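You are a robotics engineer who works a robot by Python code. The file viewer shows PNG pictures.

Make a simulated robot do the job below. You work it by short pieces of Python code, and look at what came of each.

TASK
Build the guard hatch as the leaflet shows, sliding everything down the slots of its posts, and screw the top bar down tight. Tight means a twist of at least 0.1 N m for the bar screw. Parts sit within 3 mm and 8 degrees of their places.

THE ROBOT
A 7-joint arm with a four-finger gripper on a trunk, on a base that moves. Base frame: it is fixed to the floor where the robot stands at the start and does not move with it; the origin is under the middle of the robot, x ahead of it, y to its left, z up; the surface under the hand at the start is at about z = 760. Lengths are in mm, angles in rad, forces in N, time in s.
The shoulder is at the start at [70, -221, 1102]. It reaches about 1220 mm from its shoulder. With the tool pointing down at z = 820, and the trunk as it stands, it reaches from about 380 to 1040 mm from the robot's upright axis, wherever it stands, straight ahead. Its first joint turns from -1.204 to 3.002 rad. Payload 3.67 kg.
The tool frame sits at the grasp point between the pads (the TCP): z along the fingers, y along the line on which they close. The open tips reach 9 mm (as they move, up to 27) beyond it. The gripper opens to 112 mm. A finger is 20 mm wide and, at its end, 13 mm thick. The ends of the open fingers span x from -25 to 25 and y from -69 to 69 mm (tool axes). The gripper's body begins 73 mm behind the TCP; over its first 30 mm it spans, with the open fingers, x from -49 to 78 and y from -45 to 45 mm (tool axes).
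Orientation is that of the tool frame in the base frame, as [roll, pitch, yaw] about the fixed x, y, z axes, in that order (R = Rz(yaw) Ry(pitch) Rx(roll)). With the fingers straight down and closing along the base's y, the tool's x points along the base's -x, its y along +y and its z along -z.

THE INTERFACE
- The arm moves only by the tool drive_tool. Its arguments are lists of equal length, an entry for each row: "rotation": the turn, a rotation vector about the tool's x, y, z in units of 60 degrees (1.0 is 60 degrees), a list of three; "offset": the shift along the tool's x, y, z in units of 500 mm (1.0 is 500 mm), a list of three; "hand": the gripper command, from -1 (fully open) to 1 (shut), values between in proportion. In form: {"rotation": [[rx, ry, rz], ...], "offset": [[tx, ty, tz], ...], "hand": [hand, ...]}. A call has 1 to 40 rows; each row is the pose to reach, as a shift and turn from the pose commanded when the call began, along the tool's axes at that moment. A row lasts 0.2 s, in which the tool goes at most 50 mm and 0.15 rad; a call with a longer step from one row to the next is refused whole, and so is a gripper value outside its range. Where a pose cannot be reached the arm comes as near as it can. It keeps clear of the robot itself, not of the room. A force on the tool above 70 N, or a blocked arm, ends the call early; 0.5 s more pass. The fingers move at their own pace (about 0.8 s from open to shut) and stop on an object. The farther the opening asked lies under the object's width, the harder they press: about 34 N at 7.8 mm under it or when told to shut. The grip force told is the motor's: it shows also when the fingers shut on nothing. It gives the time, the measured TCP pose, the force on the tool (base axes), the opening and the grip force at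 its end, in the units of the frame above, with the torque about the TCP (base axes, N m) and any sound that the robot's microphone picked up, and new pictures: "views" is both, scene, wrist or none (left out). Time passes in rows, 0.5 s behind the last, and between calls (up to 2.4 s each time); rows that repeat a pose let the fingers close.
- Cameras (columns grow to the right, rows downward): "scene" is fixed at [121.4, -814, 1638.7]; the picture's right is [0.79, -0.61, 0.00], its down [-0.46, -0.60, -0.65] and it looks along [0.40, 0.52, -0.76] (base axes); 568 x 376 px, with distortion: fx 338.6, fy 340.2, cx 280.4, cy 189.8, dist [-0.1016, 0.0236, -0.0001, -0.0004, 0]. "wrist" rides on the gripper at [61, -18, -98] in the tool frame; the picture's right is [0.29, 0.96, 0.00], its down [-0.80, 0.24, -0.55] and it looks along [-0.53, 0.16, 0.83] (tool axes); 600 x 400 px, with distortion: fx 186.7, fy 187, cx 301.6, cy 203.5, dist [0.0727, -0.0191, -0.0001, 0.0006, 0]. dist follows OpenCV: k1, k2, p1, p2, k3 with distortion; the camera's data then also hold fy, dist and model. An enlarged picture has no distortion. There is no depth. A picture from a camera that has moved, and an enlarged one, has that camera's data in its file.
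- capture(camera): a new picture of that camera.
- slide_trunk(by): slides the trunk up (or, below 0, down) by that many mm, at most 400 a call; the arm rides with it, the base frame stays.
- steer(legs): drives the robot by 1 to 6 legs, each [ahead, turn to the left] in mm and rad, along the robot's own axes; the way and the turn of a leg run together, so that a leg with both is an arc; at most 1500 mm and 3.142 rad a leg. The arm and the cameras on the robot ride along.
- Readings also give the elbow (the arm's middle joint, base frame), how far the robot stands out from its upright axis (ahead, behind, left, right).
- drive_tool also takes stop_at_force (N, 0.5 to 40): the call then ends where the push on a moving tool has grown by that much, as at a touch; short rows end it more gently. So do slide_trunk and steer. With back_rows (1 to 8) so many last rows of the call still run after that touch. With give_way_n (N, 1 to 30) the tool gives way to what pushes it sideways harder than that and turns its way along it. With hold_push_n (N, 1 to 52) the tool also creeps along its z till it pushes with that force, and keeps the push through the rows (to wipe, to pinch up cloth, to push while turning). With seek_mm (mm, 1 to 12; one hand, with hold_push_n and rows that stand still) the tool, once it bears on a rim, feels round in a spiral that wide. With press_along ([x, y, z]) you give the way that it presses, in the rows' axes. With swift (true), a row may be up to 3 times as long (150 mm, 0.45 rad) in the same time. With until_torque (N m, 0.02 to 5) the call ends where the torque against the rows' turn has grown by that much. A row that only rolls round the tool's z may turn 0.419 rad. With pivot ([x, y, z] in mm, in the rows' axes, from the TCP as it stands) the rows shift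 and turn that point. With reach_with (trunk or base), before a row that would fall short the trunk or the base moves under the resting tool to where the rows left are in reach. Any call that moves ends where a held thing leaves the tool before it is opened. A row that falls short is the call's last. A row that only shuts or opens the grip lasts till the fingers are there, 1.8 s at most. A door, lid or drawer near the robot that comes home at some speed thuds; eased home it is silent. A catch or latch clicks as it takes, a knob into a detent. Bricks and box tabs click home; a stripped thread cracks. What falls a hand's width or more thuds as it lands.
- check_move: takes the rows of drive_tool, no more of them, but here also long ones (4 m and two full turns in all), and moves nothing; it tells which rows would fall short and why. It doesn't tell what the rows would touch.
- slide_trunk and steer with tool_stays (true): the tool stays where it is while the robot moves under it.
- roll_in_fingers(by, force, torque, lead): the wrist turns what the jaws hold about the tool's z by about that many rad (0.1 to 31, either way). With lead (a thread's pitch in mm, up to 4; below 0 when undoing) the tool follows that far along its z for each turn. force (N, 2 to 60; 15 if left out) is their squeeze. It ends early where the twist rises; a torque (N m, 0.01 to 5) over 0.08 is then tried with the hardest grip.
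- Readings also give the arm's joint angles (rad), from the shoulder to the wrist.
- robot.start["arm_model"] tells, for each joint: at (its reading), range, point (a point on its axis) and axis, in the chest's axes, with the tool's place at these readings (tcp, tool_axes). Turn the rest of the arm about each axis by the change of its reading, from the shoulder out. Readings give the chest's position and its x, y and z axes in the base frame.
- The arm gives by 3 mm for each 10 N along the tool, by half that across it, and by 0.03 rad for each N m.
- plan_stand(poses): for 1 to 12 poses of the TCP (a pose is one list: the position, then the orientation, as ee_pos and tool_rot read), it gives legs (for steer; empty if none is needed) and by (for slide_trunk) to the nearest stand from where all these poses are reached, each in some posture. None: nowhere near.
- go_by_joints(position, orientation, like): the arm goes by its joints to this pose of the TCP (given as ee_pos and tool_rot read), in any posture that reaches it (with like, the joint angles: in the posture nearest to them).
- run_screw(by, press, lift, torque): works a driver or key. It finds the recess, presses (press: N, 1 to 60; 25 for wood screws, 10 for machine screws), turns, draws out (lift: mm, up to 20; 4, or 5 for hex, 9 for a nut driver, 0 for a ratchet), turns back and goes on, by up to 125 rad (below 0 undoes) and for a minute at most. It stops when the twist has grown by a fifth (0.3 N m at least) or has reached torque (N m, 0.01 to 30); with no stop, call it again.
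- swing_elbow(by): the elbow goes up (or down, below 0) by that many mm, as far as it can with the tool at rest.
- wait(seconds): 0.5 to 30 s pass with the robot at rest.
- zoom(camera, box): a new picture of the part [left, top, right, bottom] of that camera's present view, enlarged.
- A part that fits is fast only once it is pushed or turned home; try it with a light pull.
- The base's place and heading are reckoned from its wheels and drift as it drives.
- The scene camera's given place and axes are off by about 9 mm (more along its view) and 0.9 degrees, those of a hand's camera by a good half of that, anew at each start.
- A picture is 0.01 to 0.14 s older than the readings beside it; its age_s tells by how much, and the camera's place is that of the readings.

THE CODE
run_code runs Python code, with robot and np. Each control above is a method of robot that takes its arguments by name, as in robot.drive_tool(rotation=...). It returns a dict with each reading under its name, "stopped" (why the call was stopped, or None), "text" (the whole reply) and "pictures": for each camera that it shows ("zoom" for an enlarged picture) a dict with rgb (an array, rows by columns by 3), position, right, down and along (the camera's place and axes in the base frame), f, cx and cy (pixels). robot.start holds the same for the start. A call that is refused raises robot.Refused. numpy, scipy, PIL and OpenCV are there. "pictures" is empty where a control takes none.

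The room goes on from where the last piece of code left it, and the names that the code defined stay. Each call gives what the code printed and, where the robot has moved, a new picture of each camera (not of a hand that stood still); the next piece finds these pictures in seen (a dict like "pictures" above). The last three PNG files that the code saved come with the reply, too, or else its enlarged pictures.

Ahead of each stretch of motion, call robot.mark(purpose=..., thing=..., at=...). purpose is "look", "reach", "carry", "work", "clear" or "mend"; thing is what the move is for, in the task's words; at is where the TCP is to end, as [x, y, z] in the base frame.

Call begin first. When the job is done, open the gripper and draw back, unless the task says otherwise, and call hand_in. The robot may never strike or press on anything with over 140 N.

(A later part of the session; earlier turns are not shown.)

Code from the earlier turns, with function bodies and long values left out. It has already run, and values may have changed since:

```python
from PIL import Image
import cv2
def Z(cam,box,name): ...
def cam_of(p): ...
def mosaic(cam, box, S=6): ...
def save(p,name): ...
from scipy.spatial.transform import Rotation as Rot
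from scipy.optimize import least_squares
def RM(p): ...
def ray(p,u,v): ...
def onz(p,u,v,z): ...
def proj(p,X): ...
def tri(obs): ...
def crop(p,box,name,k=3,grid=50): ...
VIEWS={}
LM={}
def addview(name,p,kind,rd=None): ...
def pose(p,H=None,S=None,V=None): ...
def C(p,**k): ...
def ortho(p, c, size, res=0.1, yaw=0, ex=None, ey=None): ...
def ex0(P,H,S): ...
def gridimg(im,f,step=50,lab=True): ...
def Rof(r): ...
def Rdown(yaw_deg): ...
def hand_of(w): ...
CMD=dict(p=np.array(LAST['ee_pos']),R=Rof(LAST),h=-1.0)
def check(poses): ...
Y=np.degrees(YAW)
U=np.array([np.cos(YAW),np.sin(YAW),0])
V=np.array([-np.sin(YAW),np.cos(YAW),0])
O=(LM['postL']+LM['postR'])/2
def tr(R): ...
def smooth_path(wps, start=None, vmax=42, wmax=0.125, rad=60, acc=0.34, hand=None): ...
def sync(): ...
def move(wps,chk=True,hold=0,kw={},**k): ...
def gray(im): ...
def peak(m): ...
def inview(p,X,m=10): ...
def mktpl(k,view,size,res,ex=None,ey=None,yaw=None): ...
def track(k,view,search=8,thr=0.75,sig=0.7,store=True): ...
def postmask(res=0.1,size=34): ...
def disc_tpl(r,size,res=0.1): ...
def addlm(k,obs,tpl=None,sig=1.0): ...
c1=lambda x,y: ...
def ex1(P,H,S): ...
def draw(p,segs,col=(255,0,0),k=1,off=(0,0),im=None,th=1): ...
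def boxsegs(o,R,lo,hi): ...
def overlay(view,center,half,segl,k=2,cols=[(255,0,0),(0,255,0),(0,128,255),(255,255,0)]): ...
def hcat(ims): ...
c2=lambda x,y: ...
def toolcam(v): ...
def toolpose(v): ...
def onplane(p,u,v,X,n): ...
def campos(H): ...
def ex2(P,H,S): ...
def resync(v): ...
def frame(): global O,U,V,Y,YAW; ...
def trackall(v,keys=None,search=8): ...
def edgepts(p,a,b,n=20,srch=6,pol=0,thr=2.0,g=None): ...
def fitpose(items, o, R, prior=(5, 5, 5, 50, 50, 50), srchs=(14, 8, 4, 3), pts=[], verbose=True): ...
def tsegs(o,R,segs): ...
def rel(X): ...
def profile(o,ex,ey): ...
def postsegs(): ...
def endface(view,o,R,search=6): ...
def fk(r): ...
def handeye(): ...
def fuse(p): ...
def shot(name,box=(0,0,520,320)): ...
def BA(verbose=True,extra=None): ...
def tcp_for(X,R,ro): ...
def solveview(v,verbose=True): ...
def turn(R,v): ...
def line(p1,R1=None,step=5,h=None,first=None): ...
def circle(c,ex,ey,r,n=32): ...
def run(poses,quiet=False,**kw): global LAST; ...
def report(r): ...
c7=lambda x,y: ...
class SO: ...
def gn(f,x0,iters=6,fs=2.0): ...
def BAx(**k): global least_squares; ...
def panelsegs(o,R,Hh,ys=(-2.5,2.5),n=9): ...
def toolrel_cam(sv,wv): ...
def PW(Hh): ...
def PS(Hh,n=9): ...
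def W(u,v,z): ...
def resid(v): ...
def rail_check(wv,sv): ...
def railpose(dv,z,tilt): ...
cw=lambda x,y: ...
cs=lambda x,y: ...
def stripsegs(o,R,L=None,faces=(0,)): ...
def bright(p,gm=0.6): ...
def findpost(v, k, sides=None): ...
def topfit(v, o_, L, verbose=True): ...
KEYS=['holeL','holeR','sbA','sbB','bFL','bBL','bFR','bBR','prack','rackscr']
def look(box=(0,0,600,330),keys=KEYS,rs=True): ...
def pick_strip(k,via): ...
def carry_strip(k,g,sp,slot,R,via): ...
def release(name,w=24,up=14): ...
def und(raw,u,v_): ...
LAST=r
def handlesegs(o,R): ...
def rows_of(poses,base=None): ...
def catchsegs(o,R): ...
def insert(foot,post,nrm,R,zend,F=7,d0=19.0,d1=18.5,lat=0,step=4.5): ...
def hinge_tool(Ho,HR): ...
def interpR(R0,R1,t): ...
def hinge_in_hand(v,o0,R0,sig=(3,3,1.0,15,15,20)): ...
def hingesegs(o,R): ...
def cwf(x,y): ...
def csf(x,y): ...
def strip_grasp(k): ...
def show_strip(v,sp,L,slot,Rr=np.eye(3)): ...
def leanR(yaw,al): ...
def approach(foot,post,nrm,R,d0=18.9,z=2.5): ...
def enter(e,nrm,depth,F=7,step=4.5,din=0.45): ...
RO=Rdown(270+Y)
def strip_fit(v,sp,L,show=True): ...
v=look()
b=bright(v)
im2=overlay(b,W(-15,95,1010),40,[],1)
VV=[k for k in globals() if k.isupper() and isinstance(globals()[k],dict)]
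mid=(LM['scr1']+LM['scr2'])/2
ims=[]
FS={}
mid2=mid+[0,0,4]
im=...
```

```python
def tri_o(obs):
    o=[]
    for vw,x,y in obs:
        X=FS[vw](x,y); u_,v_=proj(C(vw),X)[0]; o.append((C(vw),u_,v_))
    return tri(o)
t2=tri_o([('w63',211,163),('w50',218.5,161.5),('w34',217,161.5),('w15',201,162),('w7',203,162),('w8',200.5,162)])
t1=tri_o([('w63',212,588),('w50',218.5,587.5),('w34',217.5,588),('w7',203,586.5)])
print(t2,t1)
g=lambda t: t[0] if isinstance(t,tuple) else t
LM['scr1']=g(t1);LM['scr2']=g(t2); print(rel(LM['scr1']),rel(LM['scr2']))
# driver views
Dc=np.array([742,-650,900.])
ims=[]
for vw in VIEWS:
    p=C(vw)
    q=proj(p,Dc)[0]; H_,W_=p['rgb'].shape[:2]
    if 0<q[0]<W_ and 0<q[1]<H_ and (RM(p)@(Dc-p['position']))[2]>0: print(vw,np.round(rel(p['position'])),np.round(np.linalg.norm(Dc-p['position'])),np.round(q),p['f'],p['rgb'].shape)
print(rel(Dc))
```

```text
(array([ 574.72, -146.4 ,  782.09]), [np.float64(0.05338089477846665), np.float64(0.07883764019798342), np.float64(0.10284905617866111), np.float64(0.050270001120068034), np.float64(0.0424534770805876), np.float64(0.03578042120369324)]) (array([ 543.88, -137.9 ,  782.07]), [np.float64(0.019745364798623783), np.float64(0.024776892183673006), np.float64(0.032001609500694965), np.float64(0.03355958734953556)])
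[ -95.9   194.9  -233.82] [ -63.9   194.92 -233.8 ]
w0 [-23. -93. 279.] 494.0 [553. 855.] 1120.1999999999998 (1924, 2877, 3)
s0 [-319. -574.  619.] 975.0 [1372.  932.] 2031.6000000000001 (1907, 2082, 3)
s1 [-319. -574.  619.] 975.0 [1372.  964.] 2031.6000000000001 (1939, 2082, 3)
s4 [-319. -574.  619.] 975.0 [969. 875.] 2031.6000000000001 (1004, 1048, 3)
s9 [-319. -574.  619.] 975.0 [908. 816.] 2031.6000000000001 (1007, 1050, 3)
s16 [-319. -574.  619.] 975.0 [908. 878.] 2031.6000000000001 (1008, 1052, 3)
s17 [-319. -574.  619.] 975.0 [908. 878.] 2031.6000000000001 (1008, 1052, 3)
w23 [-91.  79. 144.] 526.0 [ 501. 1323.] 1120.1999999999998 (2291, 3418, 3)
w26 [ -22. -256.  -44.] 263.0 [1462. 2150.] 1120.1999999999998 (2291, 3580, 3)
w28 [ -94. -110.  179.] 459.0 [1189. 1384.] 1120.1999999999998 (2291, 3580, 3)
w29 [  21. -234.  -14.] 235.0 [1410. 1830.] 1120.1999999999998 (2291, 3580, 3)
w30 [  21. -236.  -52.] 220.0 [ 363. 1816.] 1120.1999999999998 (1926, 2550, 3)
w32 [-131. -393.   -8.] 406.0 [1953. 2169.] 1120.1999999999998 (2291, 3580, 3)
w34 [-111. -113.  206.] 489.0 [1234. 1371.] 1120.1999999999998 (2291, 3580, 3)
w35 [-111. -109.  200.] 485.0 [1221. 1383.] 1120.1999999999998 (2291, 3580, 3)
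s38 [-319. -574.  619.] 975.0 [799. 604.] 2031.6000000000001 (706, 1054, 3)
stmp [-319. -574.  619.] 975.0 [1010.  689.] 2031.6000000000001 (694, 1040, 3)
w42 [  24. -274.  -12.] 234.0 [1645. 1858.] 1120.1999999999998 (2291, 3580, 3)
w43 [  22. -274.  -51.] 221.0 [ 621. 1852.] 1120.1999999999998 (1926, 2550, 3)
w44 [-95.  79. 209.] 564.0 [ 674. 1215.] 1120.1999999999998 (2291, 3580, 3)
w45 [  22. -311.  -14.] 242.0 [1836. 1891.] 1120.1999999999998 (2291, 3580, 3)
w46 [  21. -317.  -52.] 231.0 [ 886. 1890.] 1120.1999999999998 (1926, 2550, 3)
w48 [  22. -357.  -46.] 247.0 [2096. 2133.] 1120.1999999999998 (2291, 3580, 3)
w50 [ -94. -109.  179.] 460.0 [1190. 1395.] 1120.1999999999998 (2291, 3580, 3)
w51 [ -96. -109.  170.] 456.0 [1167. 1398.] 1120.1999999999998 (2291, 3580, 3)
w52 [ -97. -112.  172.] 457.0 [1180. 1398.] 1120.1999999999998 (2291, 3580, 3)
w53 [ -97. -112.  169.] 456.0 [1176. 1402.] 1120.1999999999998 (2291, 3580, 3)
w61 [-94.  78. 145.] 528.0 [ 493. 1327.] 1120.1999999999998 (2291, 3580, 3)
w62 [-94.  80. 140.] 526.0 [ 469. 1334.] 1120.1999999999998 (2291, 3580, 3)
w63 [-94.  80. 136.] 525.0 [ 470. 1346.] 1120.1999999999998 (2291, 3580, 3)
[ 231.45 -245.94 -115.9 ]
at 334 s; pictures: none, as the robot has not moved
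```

```python
ims=[]
def crop(vw,c,half,size=600):
    p=bright(vw,0.75); dist=(RM(p)@(c-p['position']))[2]; h=max(half)*p['f']/dist
    k=size/(2*h)
    return overlay(p,c,half,[],k)
for vw in ['s0','w28','w34','w44','w0','w32']:
    ims.append(crop(vw,Dc,(130,130),560))
print([i.shape for i in ims])
ims=[cv2.resize(i,(560,560)) for i in ims]
save(np.vstack([hcat(ims[:3]),hcat(ims[3:])]),'a')
ims=[]
for vw in ['w26','w29','w42','w45','w48','w46']:
    ims.append(cv2.resize(crop(vw,Dc,(130,130),560),(560,560)))
save(np.vstack([hcat(ims[:3]),hcat(ims[3:])]),'b')
```

```text
[(560, 560, 3), (560, 560, 3), (560, 560, 3), (560, 560, 3), (560, 560, 3), (560, 560, 3)]
at 334 s; pictures: a.png, b.png
```

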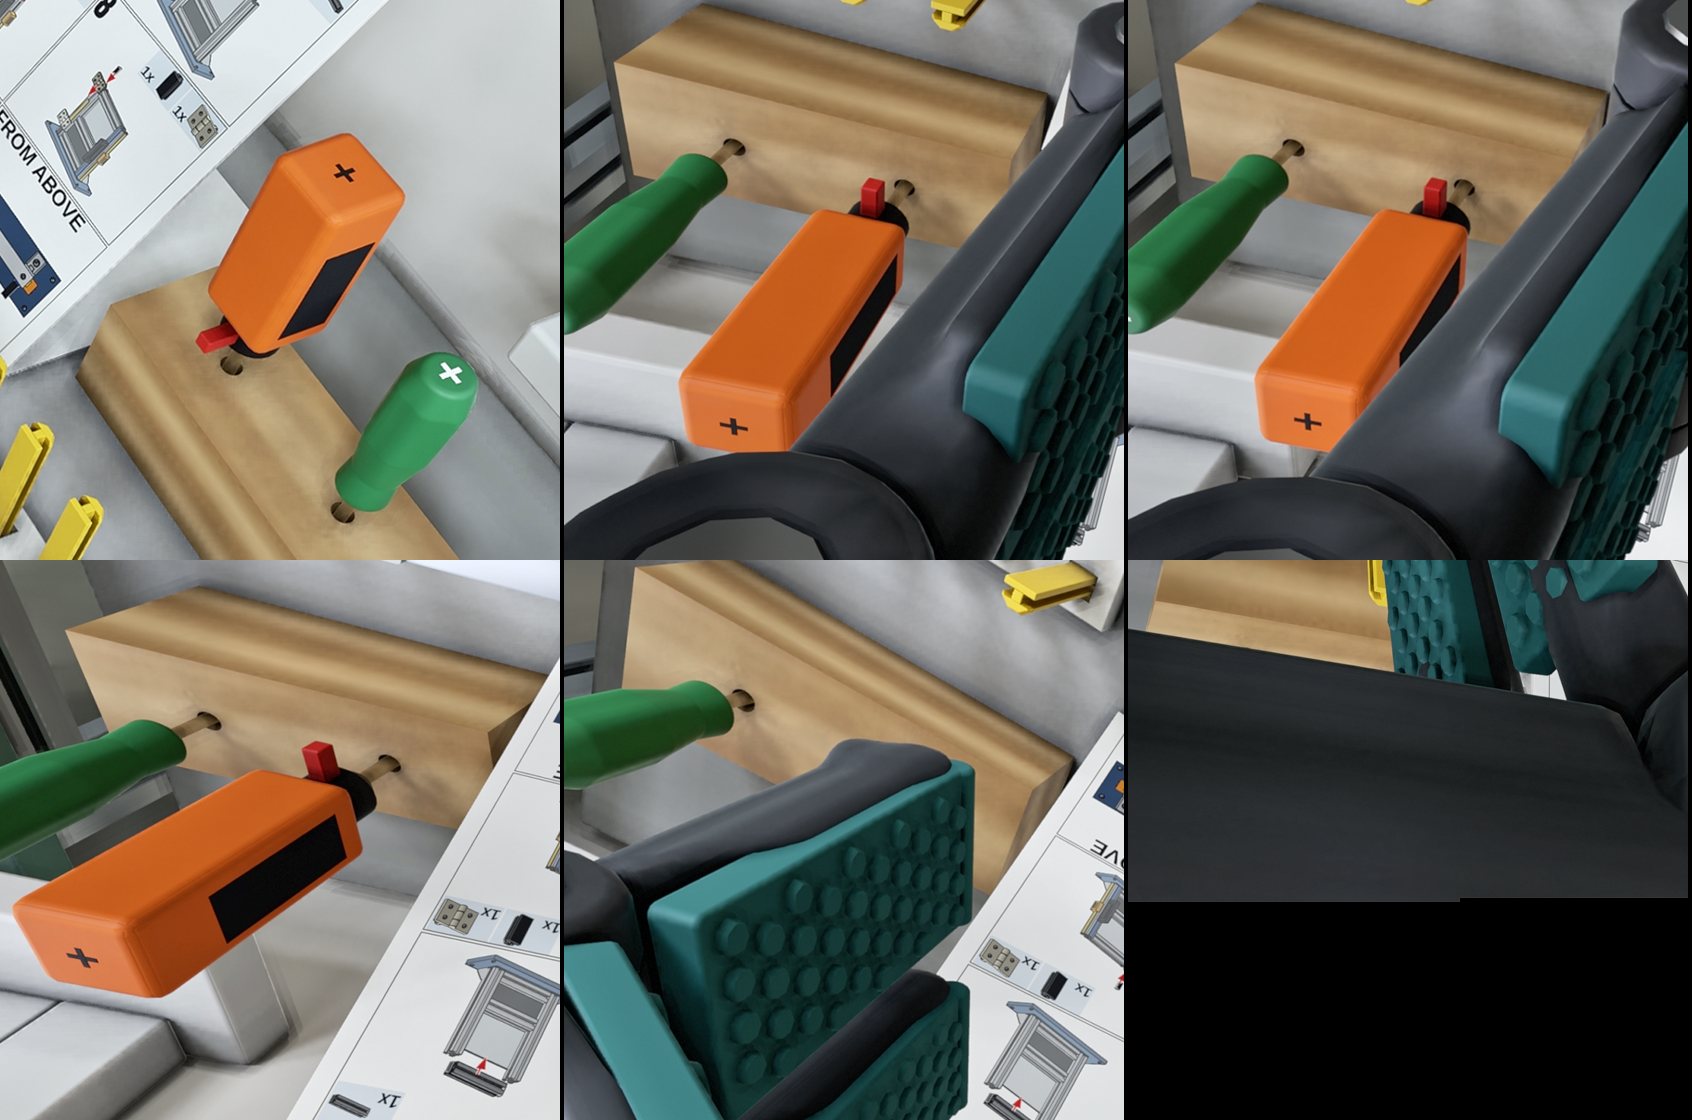

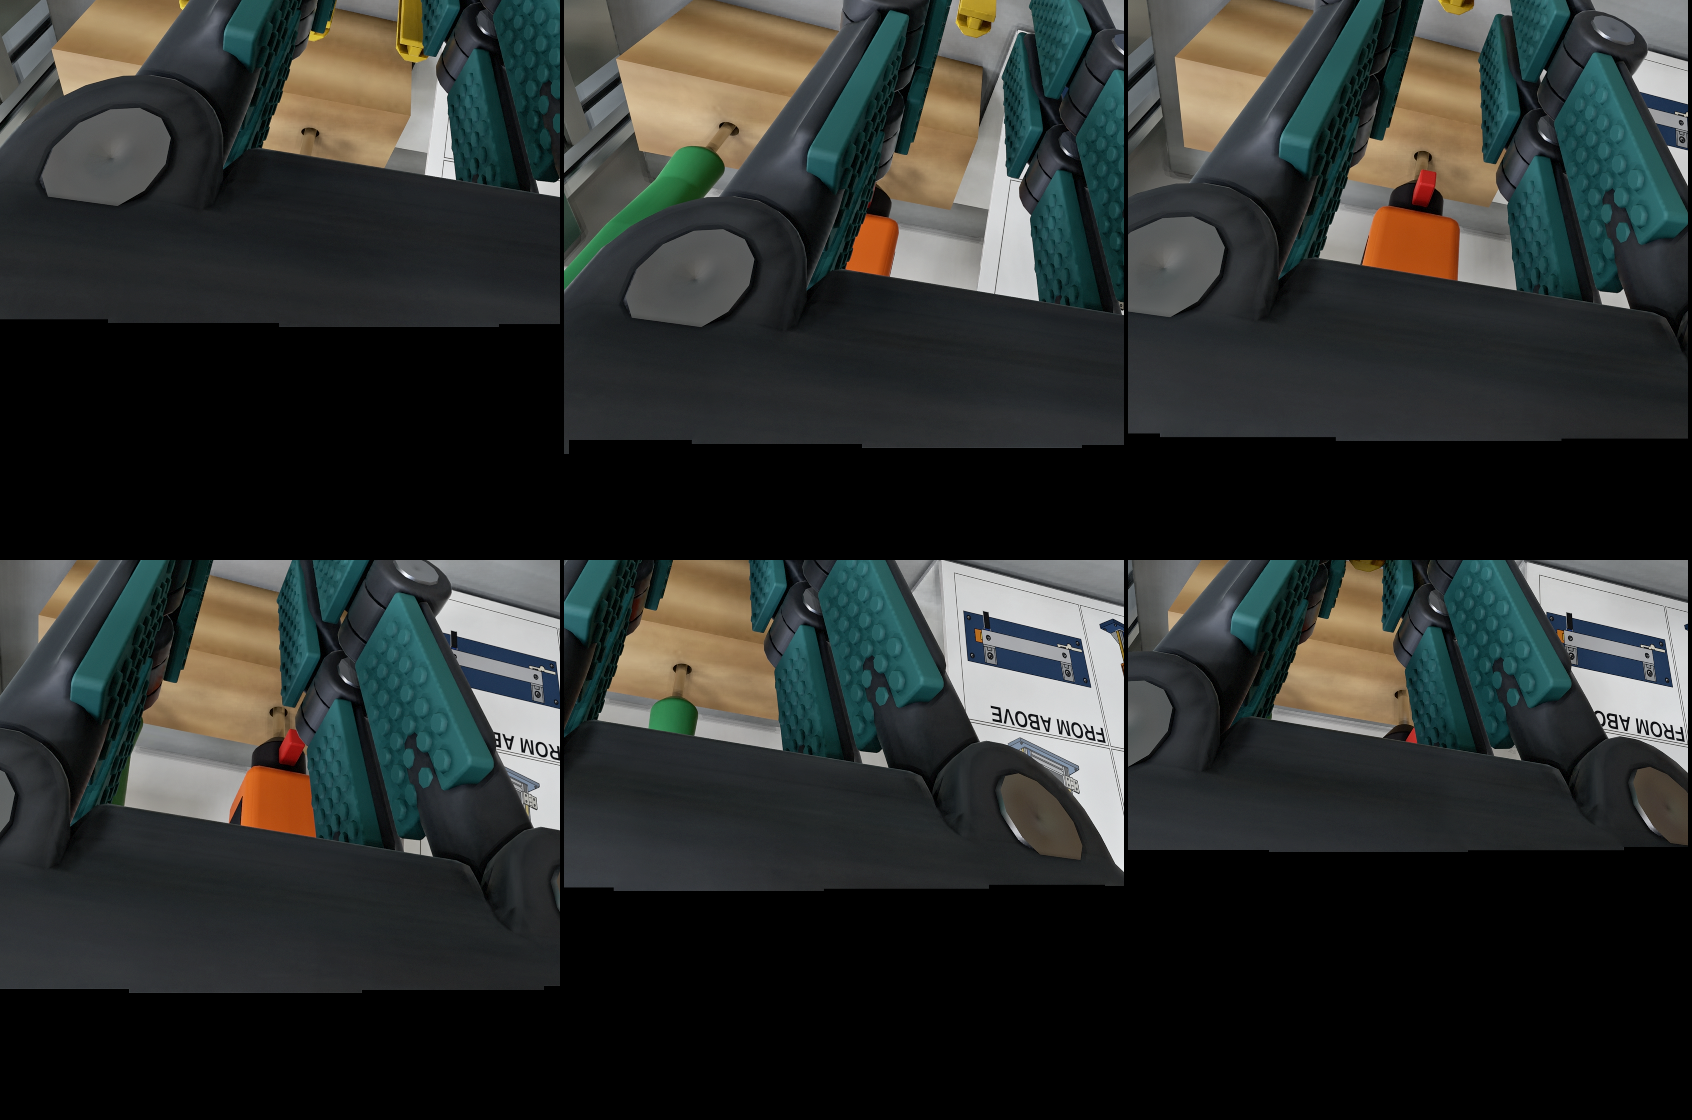

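```python
RL=Rdown(90+Y)
barc=(LM['holeL']+LM['holeR'])/2; print(barc,rel(barc))
for R_ in (RO,RL):
    check([(W(-105,0,1060),R_),(W(-105,0,900),R_),(W(-105,0,797),R_),(W(-105,0,1070),R_),(W(0,0,1070),R_),(W(0,0,1043),R_)])
print({k:LAST[k] for k in LAST if k not in('pictures','text')})
print(robot.start['arm_model'])
im,f=ortho(bright('w63',0.8),W(-50,0,777),(330,200),0.25,np.radians(Y))
im2,f2=ortho(bright('w63',0.8),W(0,0,1014),(260,60),0.197,np.radians(Y))
print(im.shape,im2.shape)
save(im,'a'); save(gridimg(im2,0),'b')
```

```text
[ 483.2  -323.66  776.99] [-104.91   -0.31 -238.91]
every row is in reach
every row is in reach
{'stopped': None, 'clock': 334.3, 'ee_pos': [581.9, -250.9, 1057.2], 'tool_rot': [3.139, 0.004, 2.867], 'ft_force': [-0.4, 0.1, -0.2], 'moment': [-0.01, 0.02, 0.02], 'width': 24.2, 'grasp_force': 0.1, 'joint angles': [1.981, 1.042, 1.061, 2.218, -1.501, -1.326, 1.389], 'elbow': [340.6, -656.2, 1393.3], "joints allow a turn about the tool's z of": [1.571, -4.363], 'trunk travel left (down, up)': [-741.0, 99.0], 'robot x, y, heading': [0.2, 3.9, -0.001], 'stands out': [639.0, 280.0, 300.0, 744.0], 'chest position': [0.2, -0.7, 1292.0], 'chest axes': [[1.0, 0.0, -0.0001], [0.0, 1.0, 0.0003], [0.0001, -0.0003, 1.0]]}
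{'at': [2.96008, 0.00175, -0.39985, 1.87413, 0.07819, -1.09921, -0.43005], 'range': [[-1.15192, 2.96706], [-0.40143, 2.56563], [-2.56563, 2.56563], [0.03491, 2.51327], [-2.86234, 2.86234], [-2.00713, 2.00713], [-3.00197, 3.00197]], 'point': [[69.9, -135.8, 0.1], [69.9, -221.1, 0.2], [98.0, -221.3, 153.6], [196.8, -236.1, 505.5], [337.5, -297.4, 468.5], [602.1, -418.5, 320.6], [602.2, -418.5, 265.6]], 'axis': [[0.0, -1.0, 0.0004], [0.9836, -0.0001, -0.1805], [0.1805, -0.0014, 0.9836], [0.3831, 0.9211, -0.0689], [0.8107, -0.3711, -0.4529], [-0.4166, -0.9091, -0.0008], [0.0017, 0.0001, -1.0]], 'slides': [False, False, False, False, False, False, False], 'tcp': [602.5, -418.5, 99.1], 'tool_axes': [[-1.0, -0.0003, -0.0017], [-0.0003, 1.0, 0.0001], [0.0017, 0.0001, -1.0]]}
(801, 1321, 3) (305, 1319, 3)
at 334 s; pictures: scene, wrist, a.png, b.png
```

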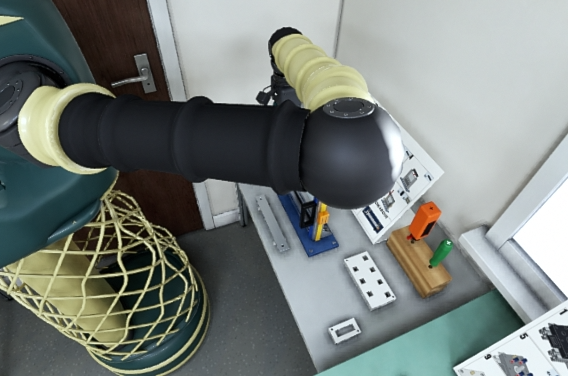

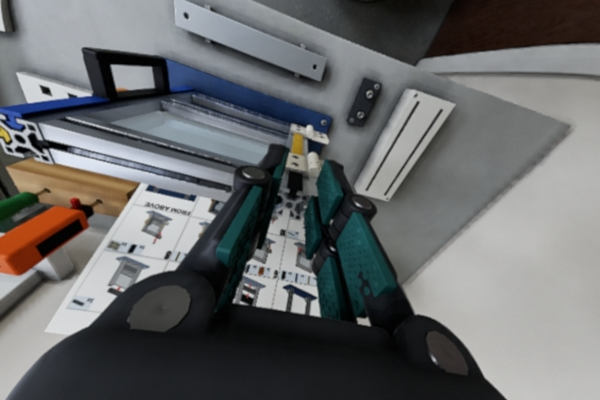

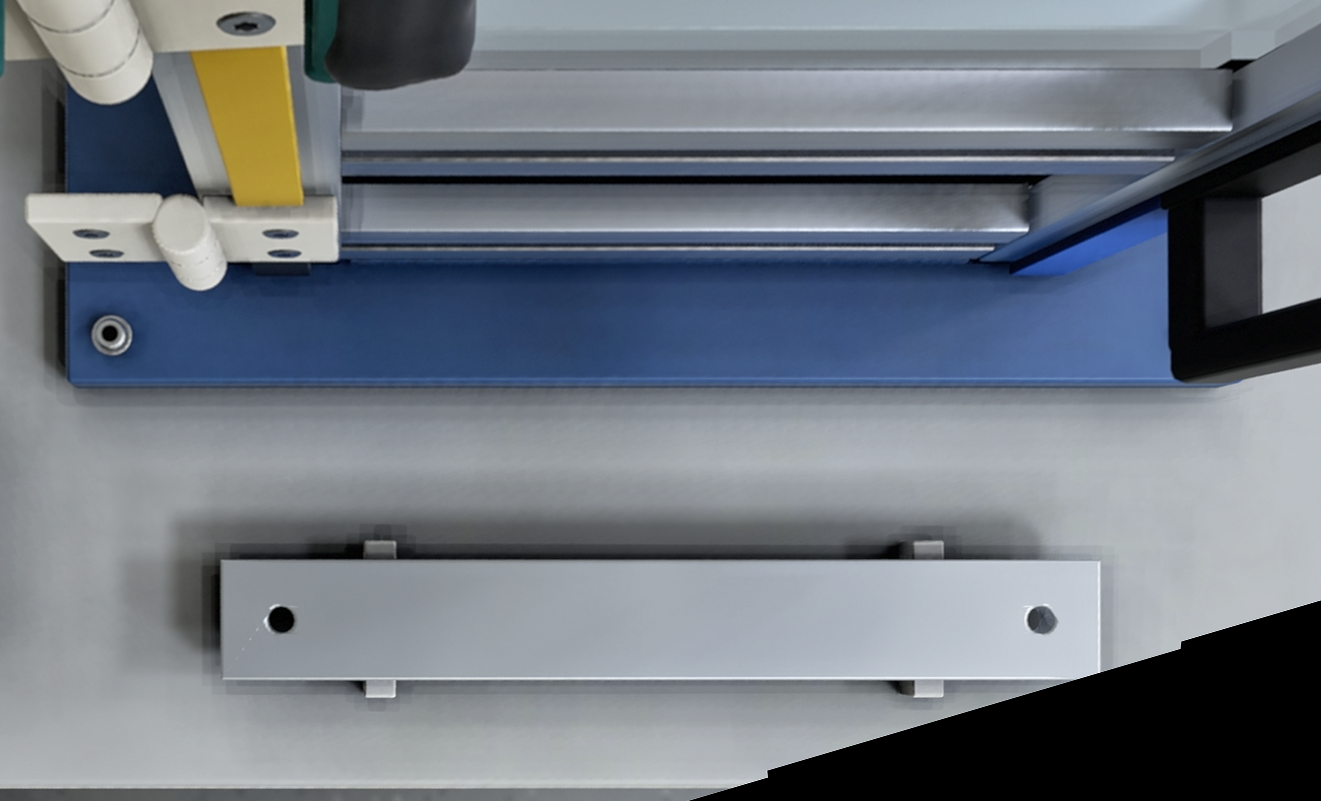

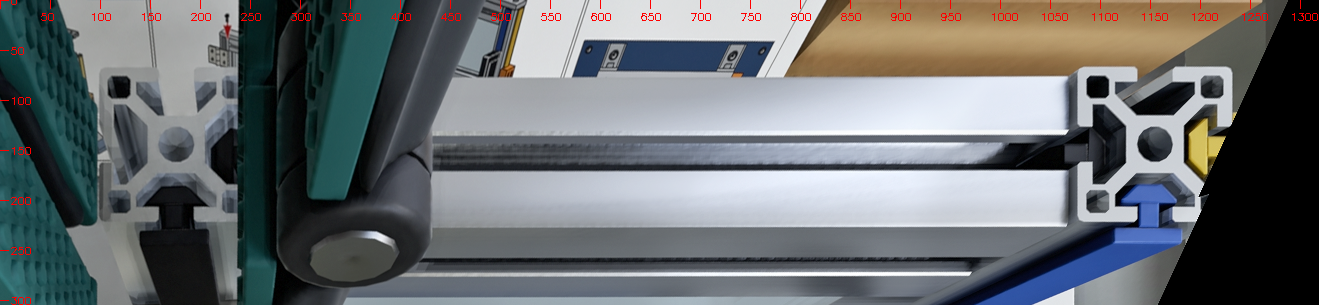

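```python
G=W(-104.9,8,797.0)
robot.mark(purpose='reach',thing='top bar',at=G.tolist())
wps=[(W(-80,70,1064),interpR(CMD['R'],RO,0.35),hand_of(34)),(W(-107,10,1010),RO,hand_of(48)),(W(-106,8,860),RO,hand_of(48)),(G,RO,hand_of(48))]
r=move(wps,rad=45)
v=look()
Image.fromarray(cv2.resize(bright(v,0.8)['rgb'],None,fx=0.4,fy=0.4,interpolation=cv2.INTER_AREA)).save('a.png')
```

```text
t 338.8 pos [ 484.2 -314.8  796.6] rel [-106.31    8.49 -219.3 ] err [-1.23  0.85 -0.4 ] aerr [-0.97  4.    0.37] F [-0.5, -0.7, 0.1] M [-0.01, -0.03, -0.01] w 48.0 gf 0.1 | stopped: None
w64 leaf 0 ['holeL']
w64 V [-0.33 -0.66 -1.12 -0.5   0.16  0.07] rms 0.18932052080834516
resync dp [-1.07  0.35 -0.74] da [-0.46  4.09  0.26]
at 339 s; pictures: scene, wrist, a.png
```

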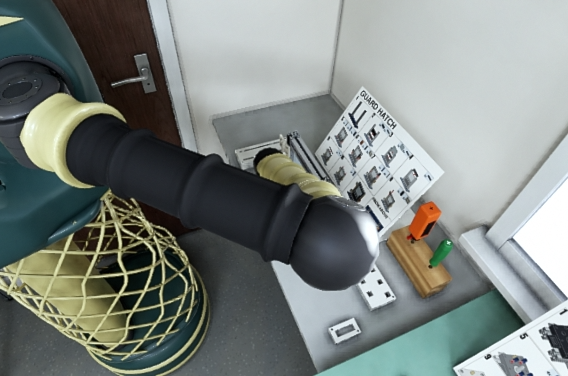

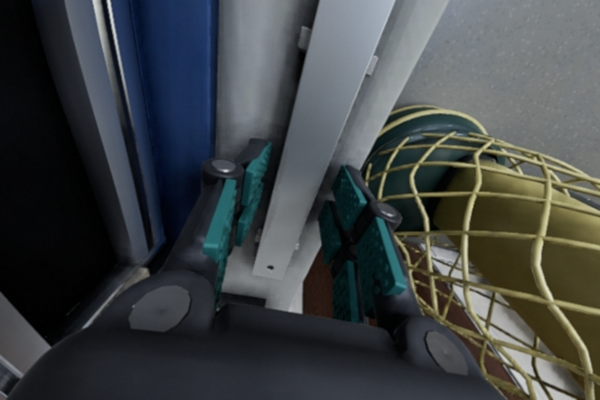

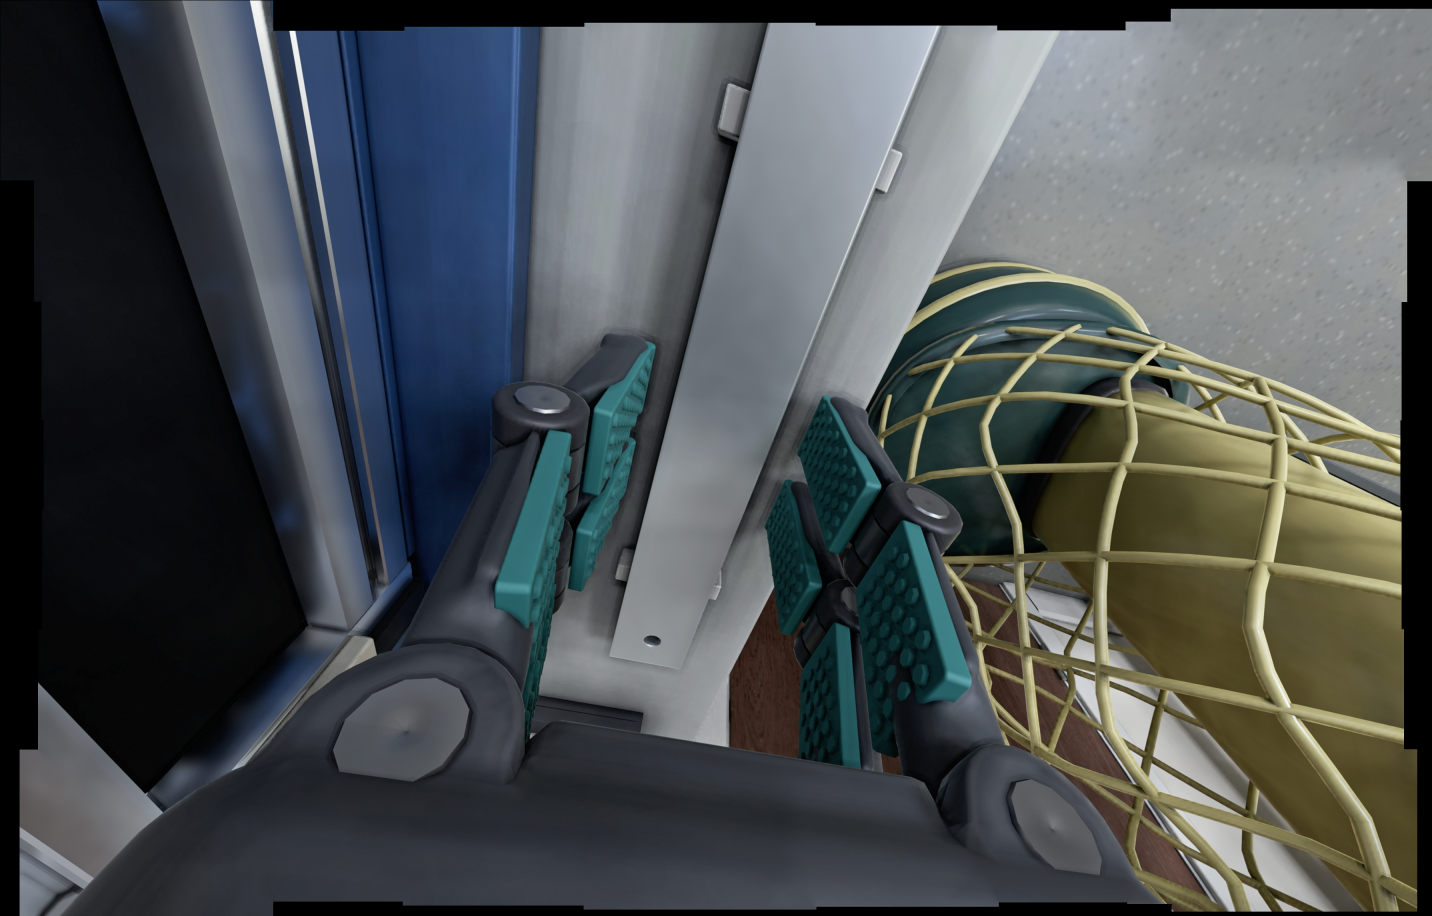

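```python
def baredges(v,z=19.5,xs=None,show=True):
    tc=toolcam(v)
    im,f=ortho(tc,np.array([-10,0,z]),(230,50),0.15,ex=np.array([1.,0,0]),ey=np.array([0,1.,0]))
    return im,f
im,f=baredges(v)
save(gridimg((255*(im/255.)**0.8).astype(np.uint8),0),'a'); print(im.shape,f(0,0),f(im.shape[1]-1,im.shape[0]-1))
```

```text
(333, 1533, 3) [-124.9  -24.9   19.5] [104.9  24.9  19.5]
at 339 s; pictures: a.png
```

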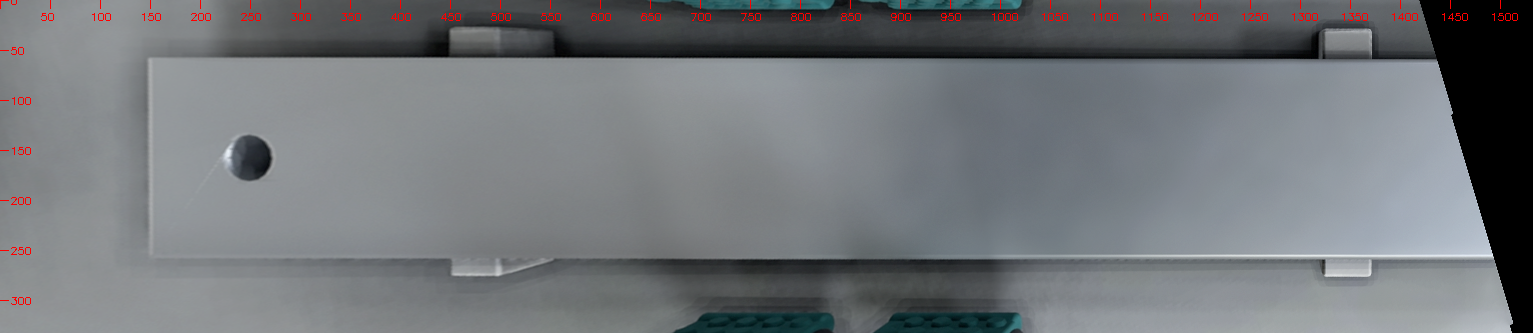

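```python
KEYS[:]=[k for k in KEYS if k not in('holeL','holeR')]
HOLES0={k:LM[k].copy() for k in('holeL','holeR')}
g=CMD['p']+U*1.3; R0=CMD['R'].copy(); hb=hand_of(22)
r=run([(g,R0,hand_of(40)),(g,R0,hb),(g,R0,hb),(g,R0,hb)])
assert 25<r['width']<31
T=W(0,8,1015.9+27.5+12)
robot.mark(purpose='carry',thing='top bar',at=T.tolist())
wps=[(g+[0,0,40],R0,hb),(W(-103,8,1072),RO,hb),(W(-20,8,1068),RO,hb),(T,RO,hb)]
r=move(wps,rad=[20,35,10],vmax=38)
v=look()
im,f=baredges(v)
save(gridimg((255*(im/255.)**0.8).astype(np.uint8),0),'b')
Image.fromarray(cv2.resize(bright(v,0.8)['rgb'],None,fx=0.4,fy=0.4,interpolation=cv2.INTER_AREA)).save('a.png')
```

```text
t 339.8 pos [ 485.4 -315.7  796.6] rel [-104.91    7.94 -219.3 ] err [-0.21 -0.05  0.34] aerr [ 0.45 -0.36  0.11] F [0.4, -1.1, 0.4] M [0.03, -0.01, 0.02] w 30.0 gf 33.5 | stopped: None
   mean force : [0.52, 0.19, 0.83]
t 342.7 pos [ 585.9 -345.5 1055.6] rel [-0.11  5.99 39.7 ] err [-0.64 -1.91  0.2 ] aerr [-1.39 -1.27  1.37] F [0.1, 0.2, -0.6] M [0.0, -0.04, 0.02] w 30.0 gf 33.7 | stopped: None
w65 leaf 29 ['prack']
w65 V [0.32 0.48 0.27 0.93 1.78 0.15] rms 0.19380385363734187
dropped ['prack']
resync dp [-0.13 -0.94  0.93] da [ 0.67 -0.37  1.22]
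at 343 s; pictures: scene, wrist, b.png, a.png
```

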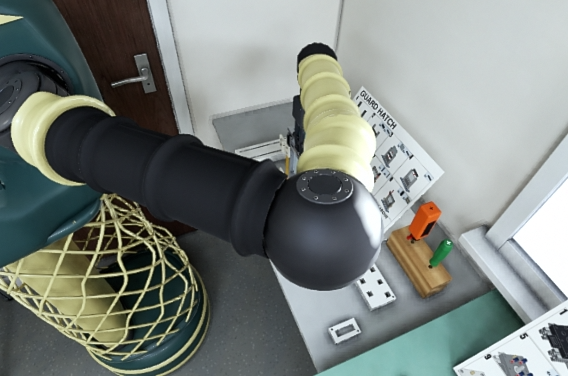

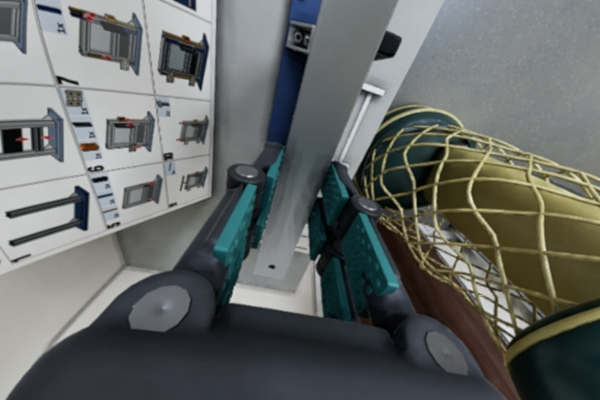

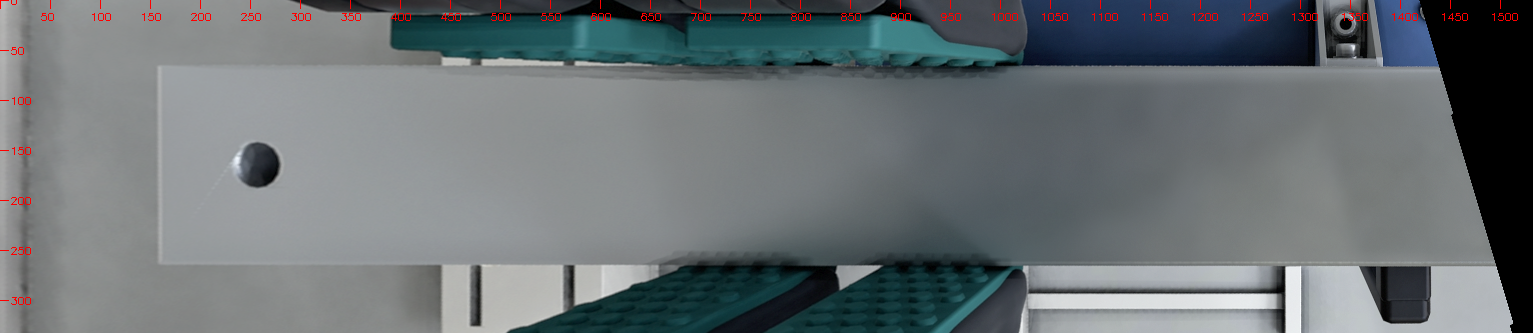

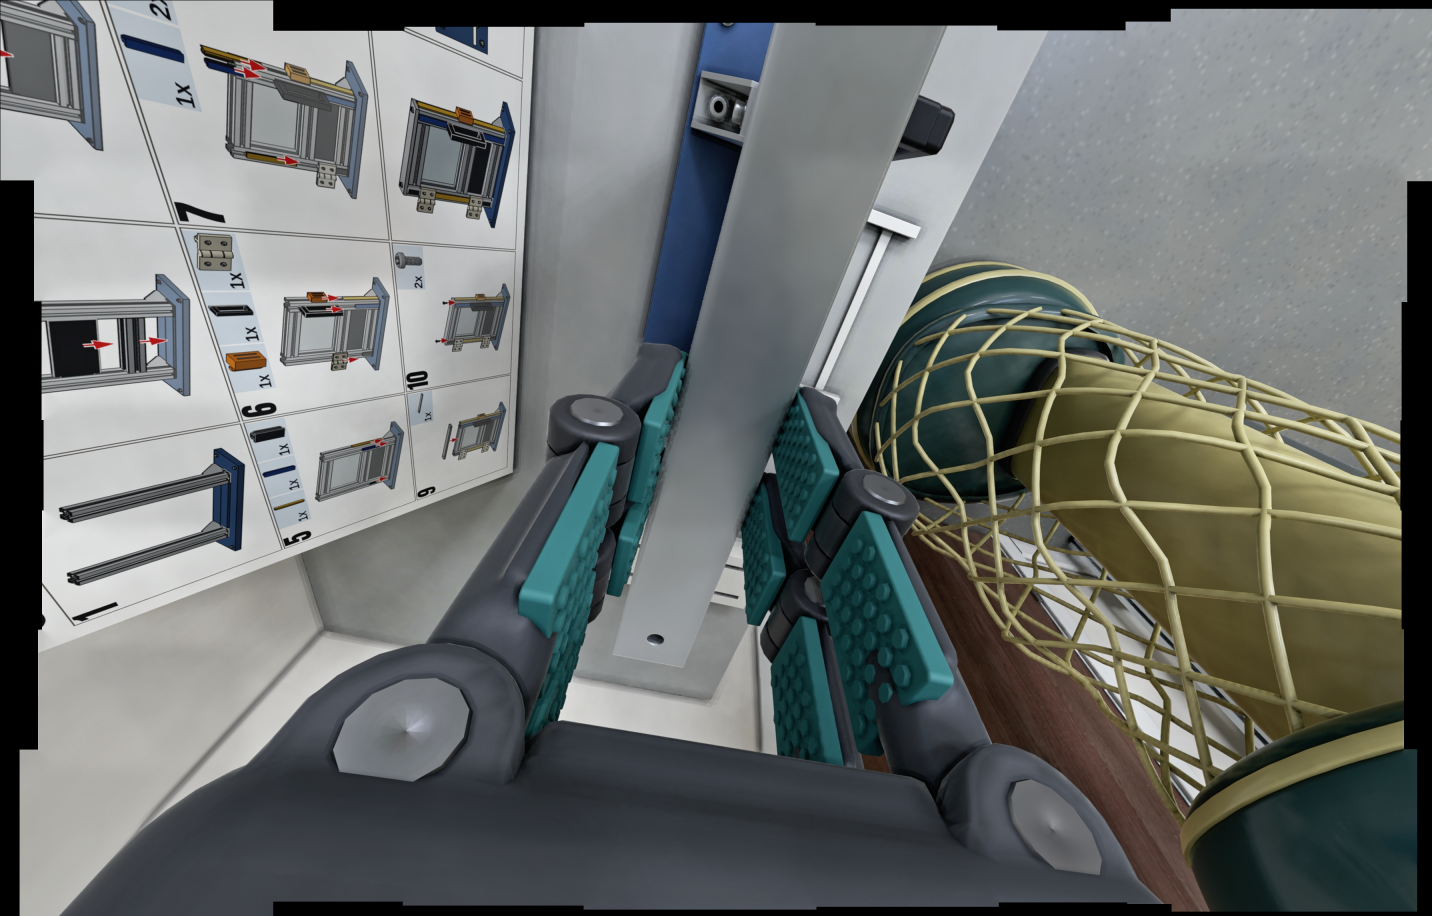

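```python
def holecen(cam,c,ex,ey,r=3.3):
    im,f=ortho(cam,c,14,0.05,ex=ex,ey=ey)
    g=cv2.GaussianBlur(im.astype(np.float32).mean(2),(0,0),2)
    n=g.shape[0]; cc=np.array([n//2,n//2],float)
    for it in range(4):
        P=[]
        for a in np.linspace(0,2*np.pi,48,endpoint=False):
            d=np.array([np.cos(a),np.sin(a)]); rr=np.arange((r-1.2)/0.05,(r+1.2)/0.05,0.5)
            xy=cc+rr[:,None]*d; s=cv2.remap(g,xy[:,0].astype(np.float32)[None],xy[:,1].astype(np.float32)[None],cv2.INTER_LINEAR)[0]
            ds=np.gradient(s); i=np.argmax(ds)
            P.append((*xy[i],ds[i]))
        P=np.array(P); w=np.clip(P[:,2]/np.median(P[:,2]),0,1)**2
        so=least_squares(lambda x:w*(np.hypot(P[:,0]-x[0],P[:,1]-x[1])-x[2]),[*cc,r/0.05],loss='cauchy',f_scale=1.5); cc=so.x[:2]
    return f(*cc),so.x[2]*0.05,im,cc
tc=toolcam(v)
hc,rr,im,cc=holecen(tc,np.array([-86.3,-0.3,19.5]),np.array([1.,0,0]),np.array([0,1.,0])); print(hc,rr)
hu,hv=proj(tc,hc)[0]
segs=[((25,-15,0),(95,-15,0),30,0),((25,15,0),(95,15,0),30,0),((-108,-15,0),(-88,-15,0),10,0),((-108,15,0),(-60,15,0),20,0),((-110,-13,0),(-110,13,0),12,0)]
try:
    o_,R_=fitpose([(tc,segs)],np.array([8.7,-0.1,19.5]),np.eye(3),prior=(3,3,3,8,8,20),srchs=(6,4,3),pts=[(tc,(-95,0,0),hu,hv,0.3)])
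    print(o_,Rot.from_matrix(R_).as_rotvec()*1e3)
except Exception as e: print(e)
cv2.circle(im,tuple(np.round(cc).astype(int)),int(rr/0.05),(255,0,0),1); save(im,'a')
print(rel(CMD['p']),Rot.from_matrix(CMD['R']@RO.T).as_rotvec()*1e3)
```

```text
[-86.32  -0.21  19.5 ] 3.3506261194683606
fit [-0.21 -0.01  0.05  2.52  0.87  0.99] res [(24, -0.1), (27, -0.1), (10, 0.1), (20, -0.0), (12, 0.1), (2, -0.1)]
[ 8.49 -0.11 19.55] [2.52 0.87 0.99]
[ 0.13  7.06 40.43] [ 0.67 -0.37  1.22]
at 343 s; pictures: a.png
```

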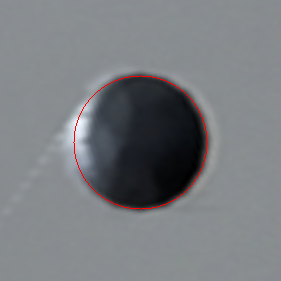

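```python
BO,BR=o_.copy(),Rot.from_rotvec([0,0.0005,0.001]).as_matrix()
def barerr(v):
    p,R=toolpose(v); return [rel(p+R@(BO+BR@np.array([x,0,0])))-[0,-x,8] for x in(-95,95)]
print(barerr(v))
Rt=RO@BR.T; Tb=O+[0,0,8]-Rt@BO
ps=line(Tb+[0,0,2.0],Rt,step=4)
r=run(ps)
v=look(); print(barerr(v))
```

```text
[array([ 0.24, -1.42, 12.9 ]), array([ 0.28, -1.42, 12.85])]
t 343.5 pos [ 588.3 -342.4 1045.2] rel [ 1.38  9.61 29.3 ] err [ 1.75  0.69 -0.25] aerr [-1.87 -1.14  0.37] F [-1.0, -0.2, -1.3] M [0.02, 0.01, 0.03] w 30.0 gf 33.7 | stopped: None
w66 leaf 26 []
w66 V [-0.2  -0.03  0.86  1.02 -0.72  0.35] rms 0.21676465179998955
resync dp [0.43 0.75 0.33] da [-0.3  -2.14 -0.22]
[array([0.28, 0.85, 2.35]), array([0.24, 0.85, 2.3 ])]
at 344 s; pictures: scene, wrist, 3598_zoom.png, 3599_zoom.png, 3600_zoom.png
```

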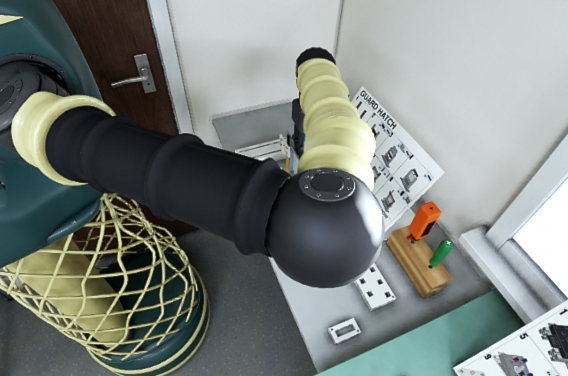

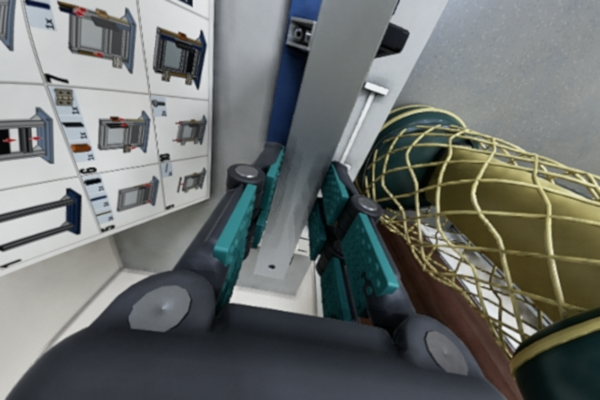

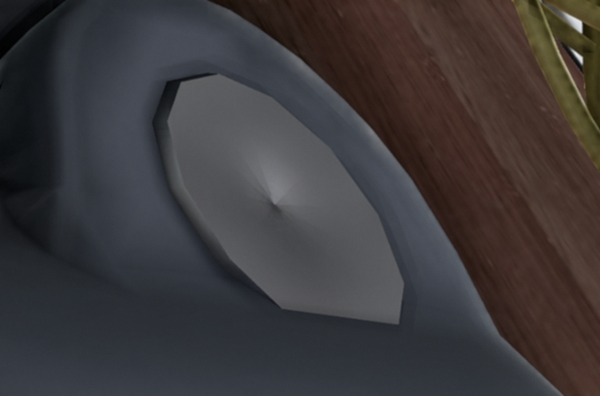

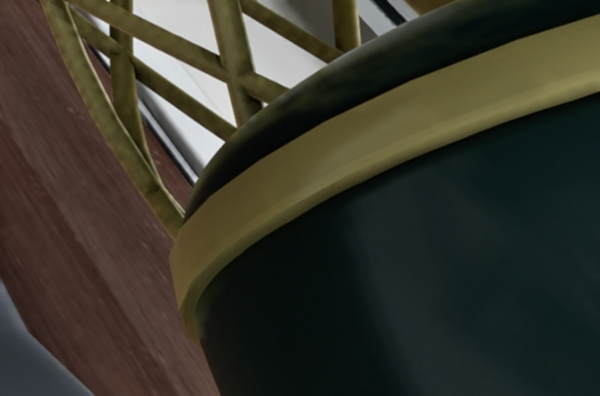

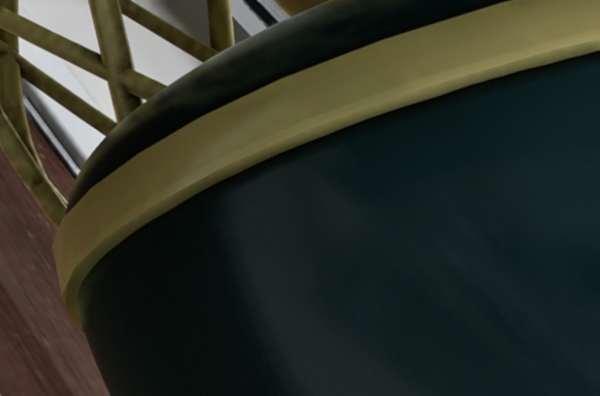

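```python
tiny=np.zeros((8,8,3),np.uint8)
Rc=CMD['R'].copy(); Tb=O+[0,0,8]-Rc@BO
ps=[(Tb+[0,0,1.2],Rc,hb),(Tb+[0,0,0.4],Rc,hb),(Tb+[0,0,-0.3],Rc,hb),(Tb+[0,0,-0.9],Rc,hb)]
r=run(ps,stop_at_force=4)
v=look(rs=False); print(barerr(v))
tc=toolcam(v); hc,rr,im,cc=holecen(tc,np.array([-86.3,-0.3,19.55]),np.array([1.,0,0]),np.array([0,1.,0])); print(hc,rr)
hw,rr,im,cc=holecen(C(v),W(0,95,1023.9),-V,-U); print(rel(hw),rr)
save(im,'a')
```

```text
t 345.1 pos [ 585.7 -343.5 1043.9] rel [-0.83  7.86 28.  ] err [-0.81 -0.41  0.  ] aerr [-1.57  1.    0.59] F [0.3, 0.0, -2.1] M [0.02, 0.01, 0.0] w 30.0 gf 33.7 | stopped: stopped in row 4: the force on the tool changed by as much as was asked; the commanded pose now lies on the row's line, as far along as the tool got
w67 leaf 26 []
w67 V [-0.33  0.17 -0.11  1.2  -0.06  0.38] rms 0.18439165459187765
[array([-1.41, -0.12,  0.57]), array([-1.44, -0.12,  0.48])]
[-86.4   -0.19  19.55] 3.3713465229373556
[-1.51 95.58  8.  ] 3.389123177061535
at 345 s; pictures: scene, wrist, a.png
```

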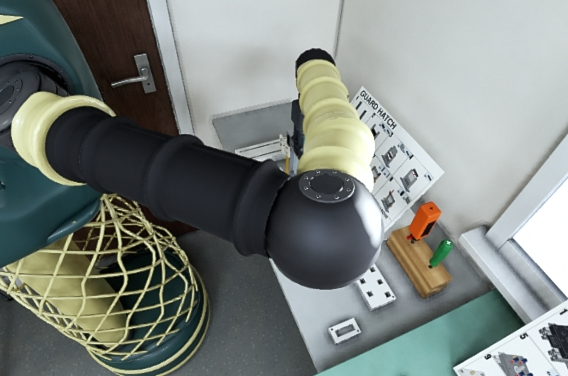

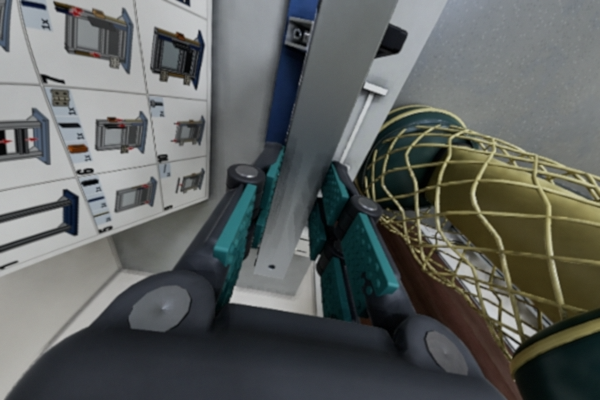

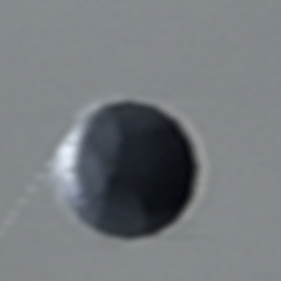

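```python
b=bright(v,0.8)
im,f=ortho(b,W(15,-55,1015.9),(80,14),0.05,np.radians(Y))
im2,f2=ortho(b,W(15,-55,1023.9),(80,14),0.05,np.radians(Y))
im3,f3=ortho(b,W(0,95,1015.9),(80,44),0.05,np.radians(Y))
print(rel(C(v)['position']),rel(f(0,0)),rel(f(0,140)))
save(np.vstack([gridimg(im,0),gridimg(im2,0),gridimg(im3,0)]),'a')
```

```text
[ 13.28 -57.18 122.49] [ 22. -15.   0.] [ 15. -15.   0.]
at 345 s; pictures: a.png
```

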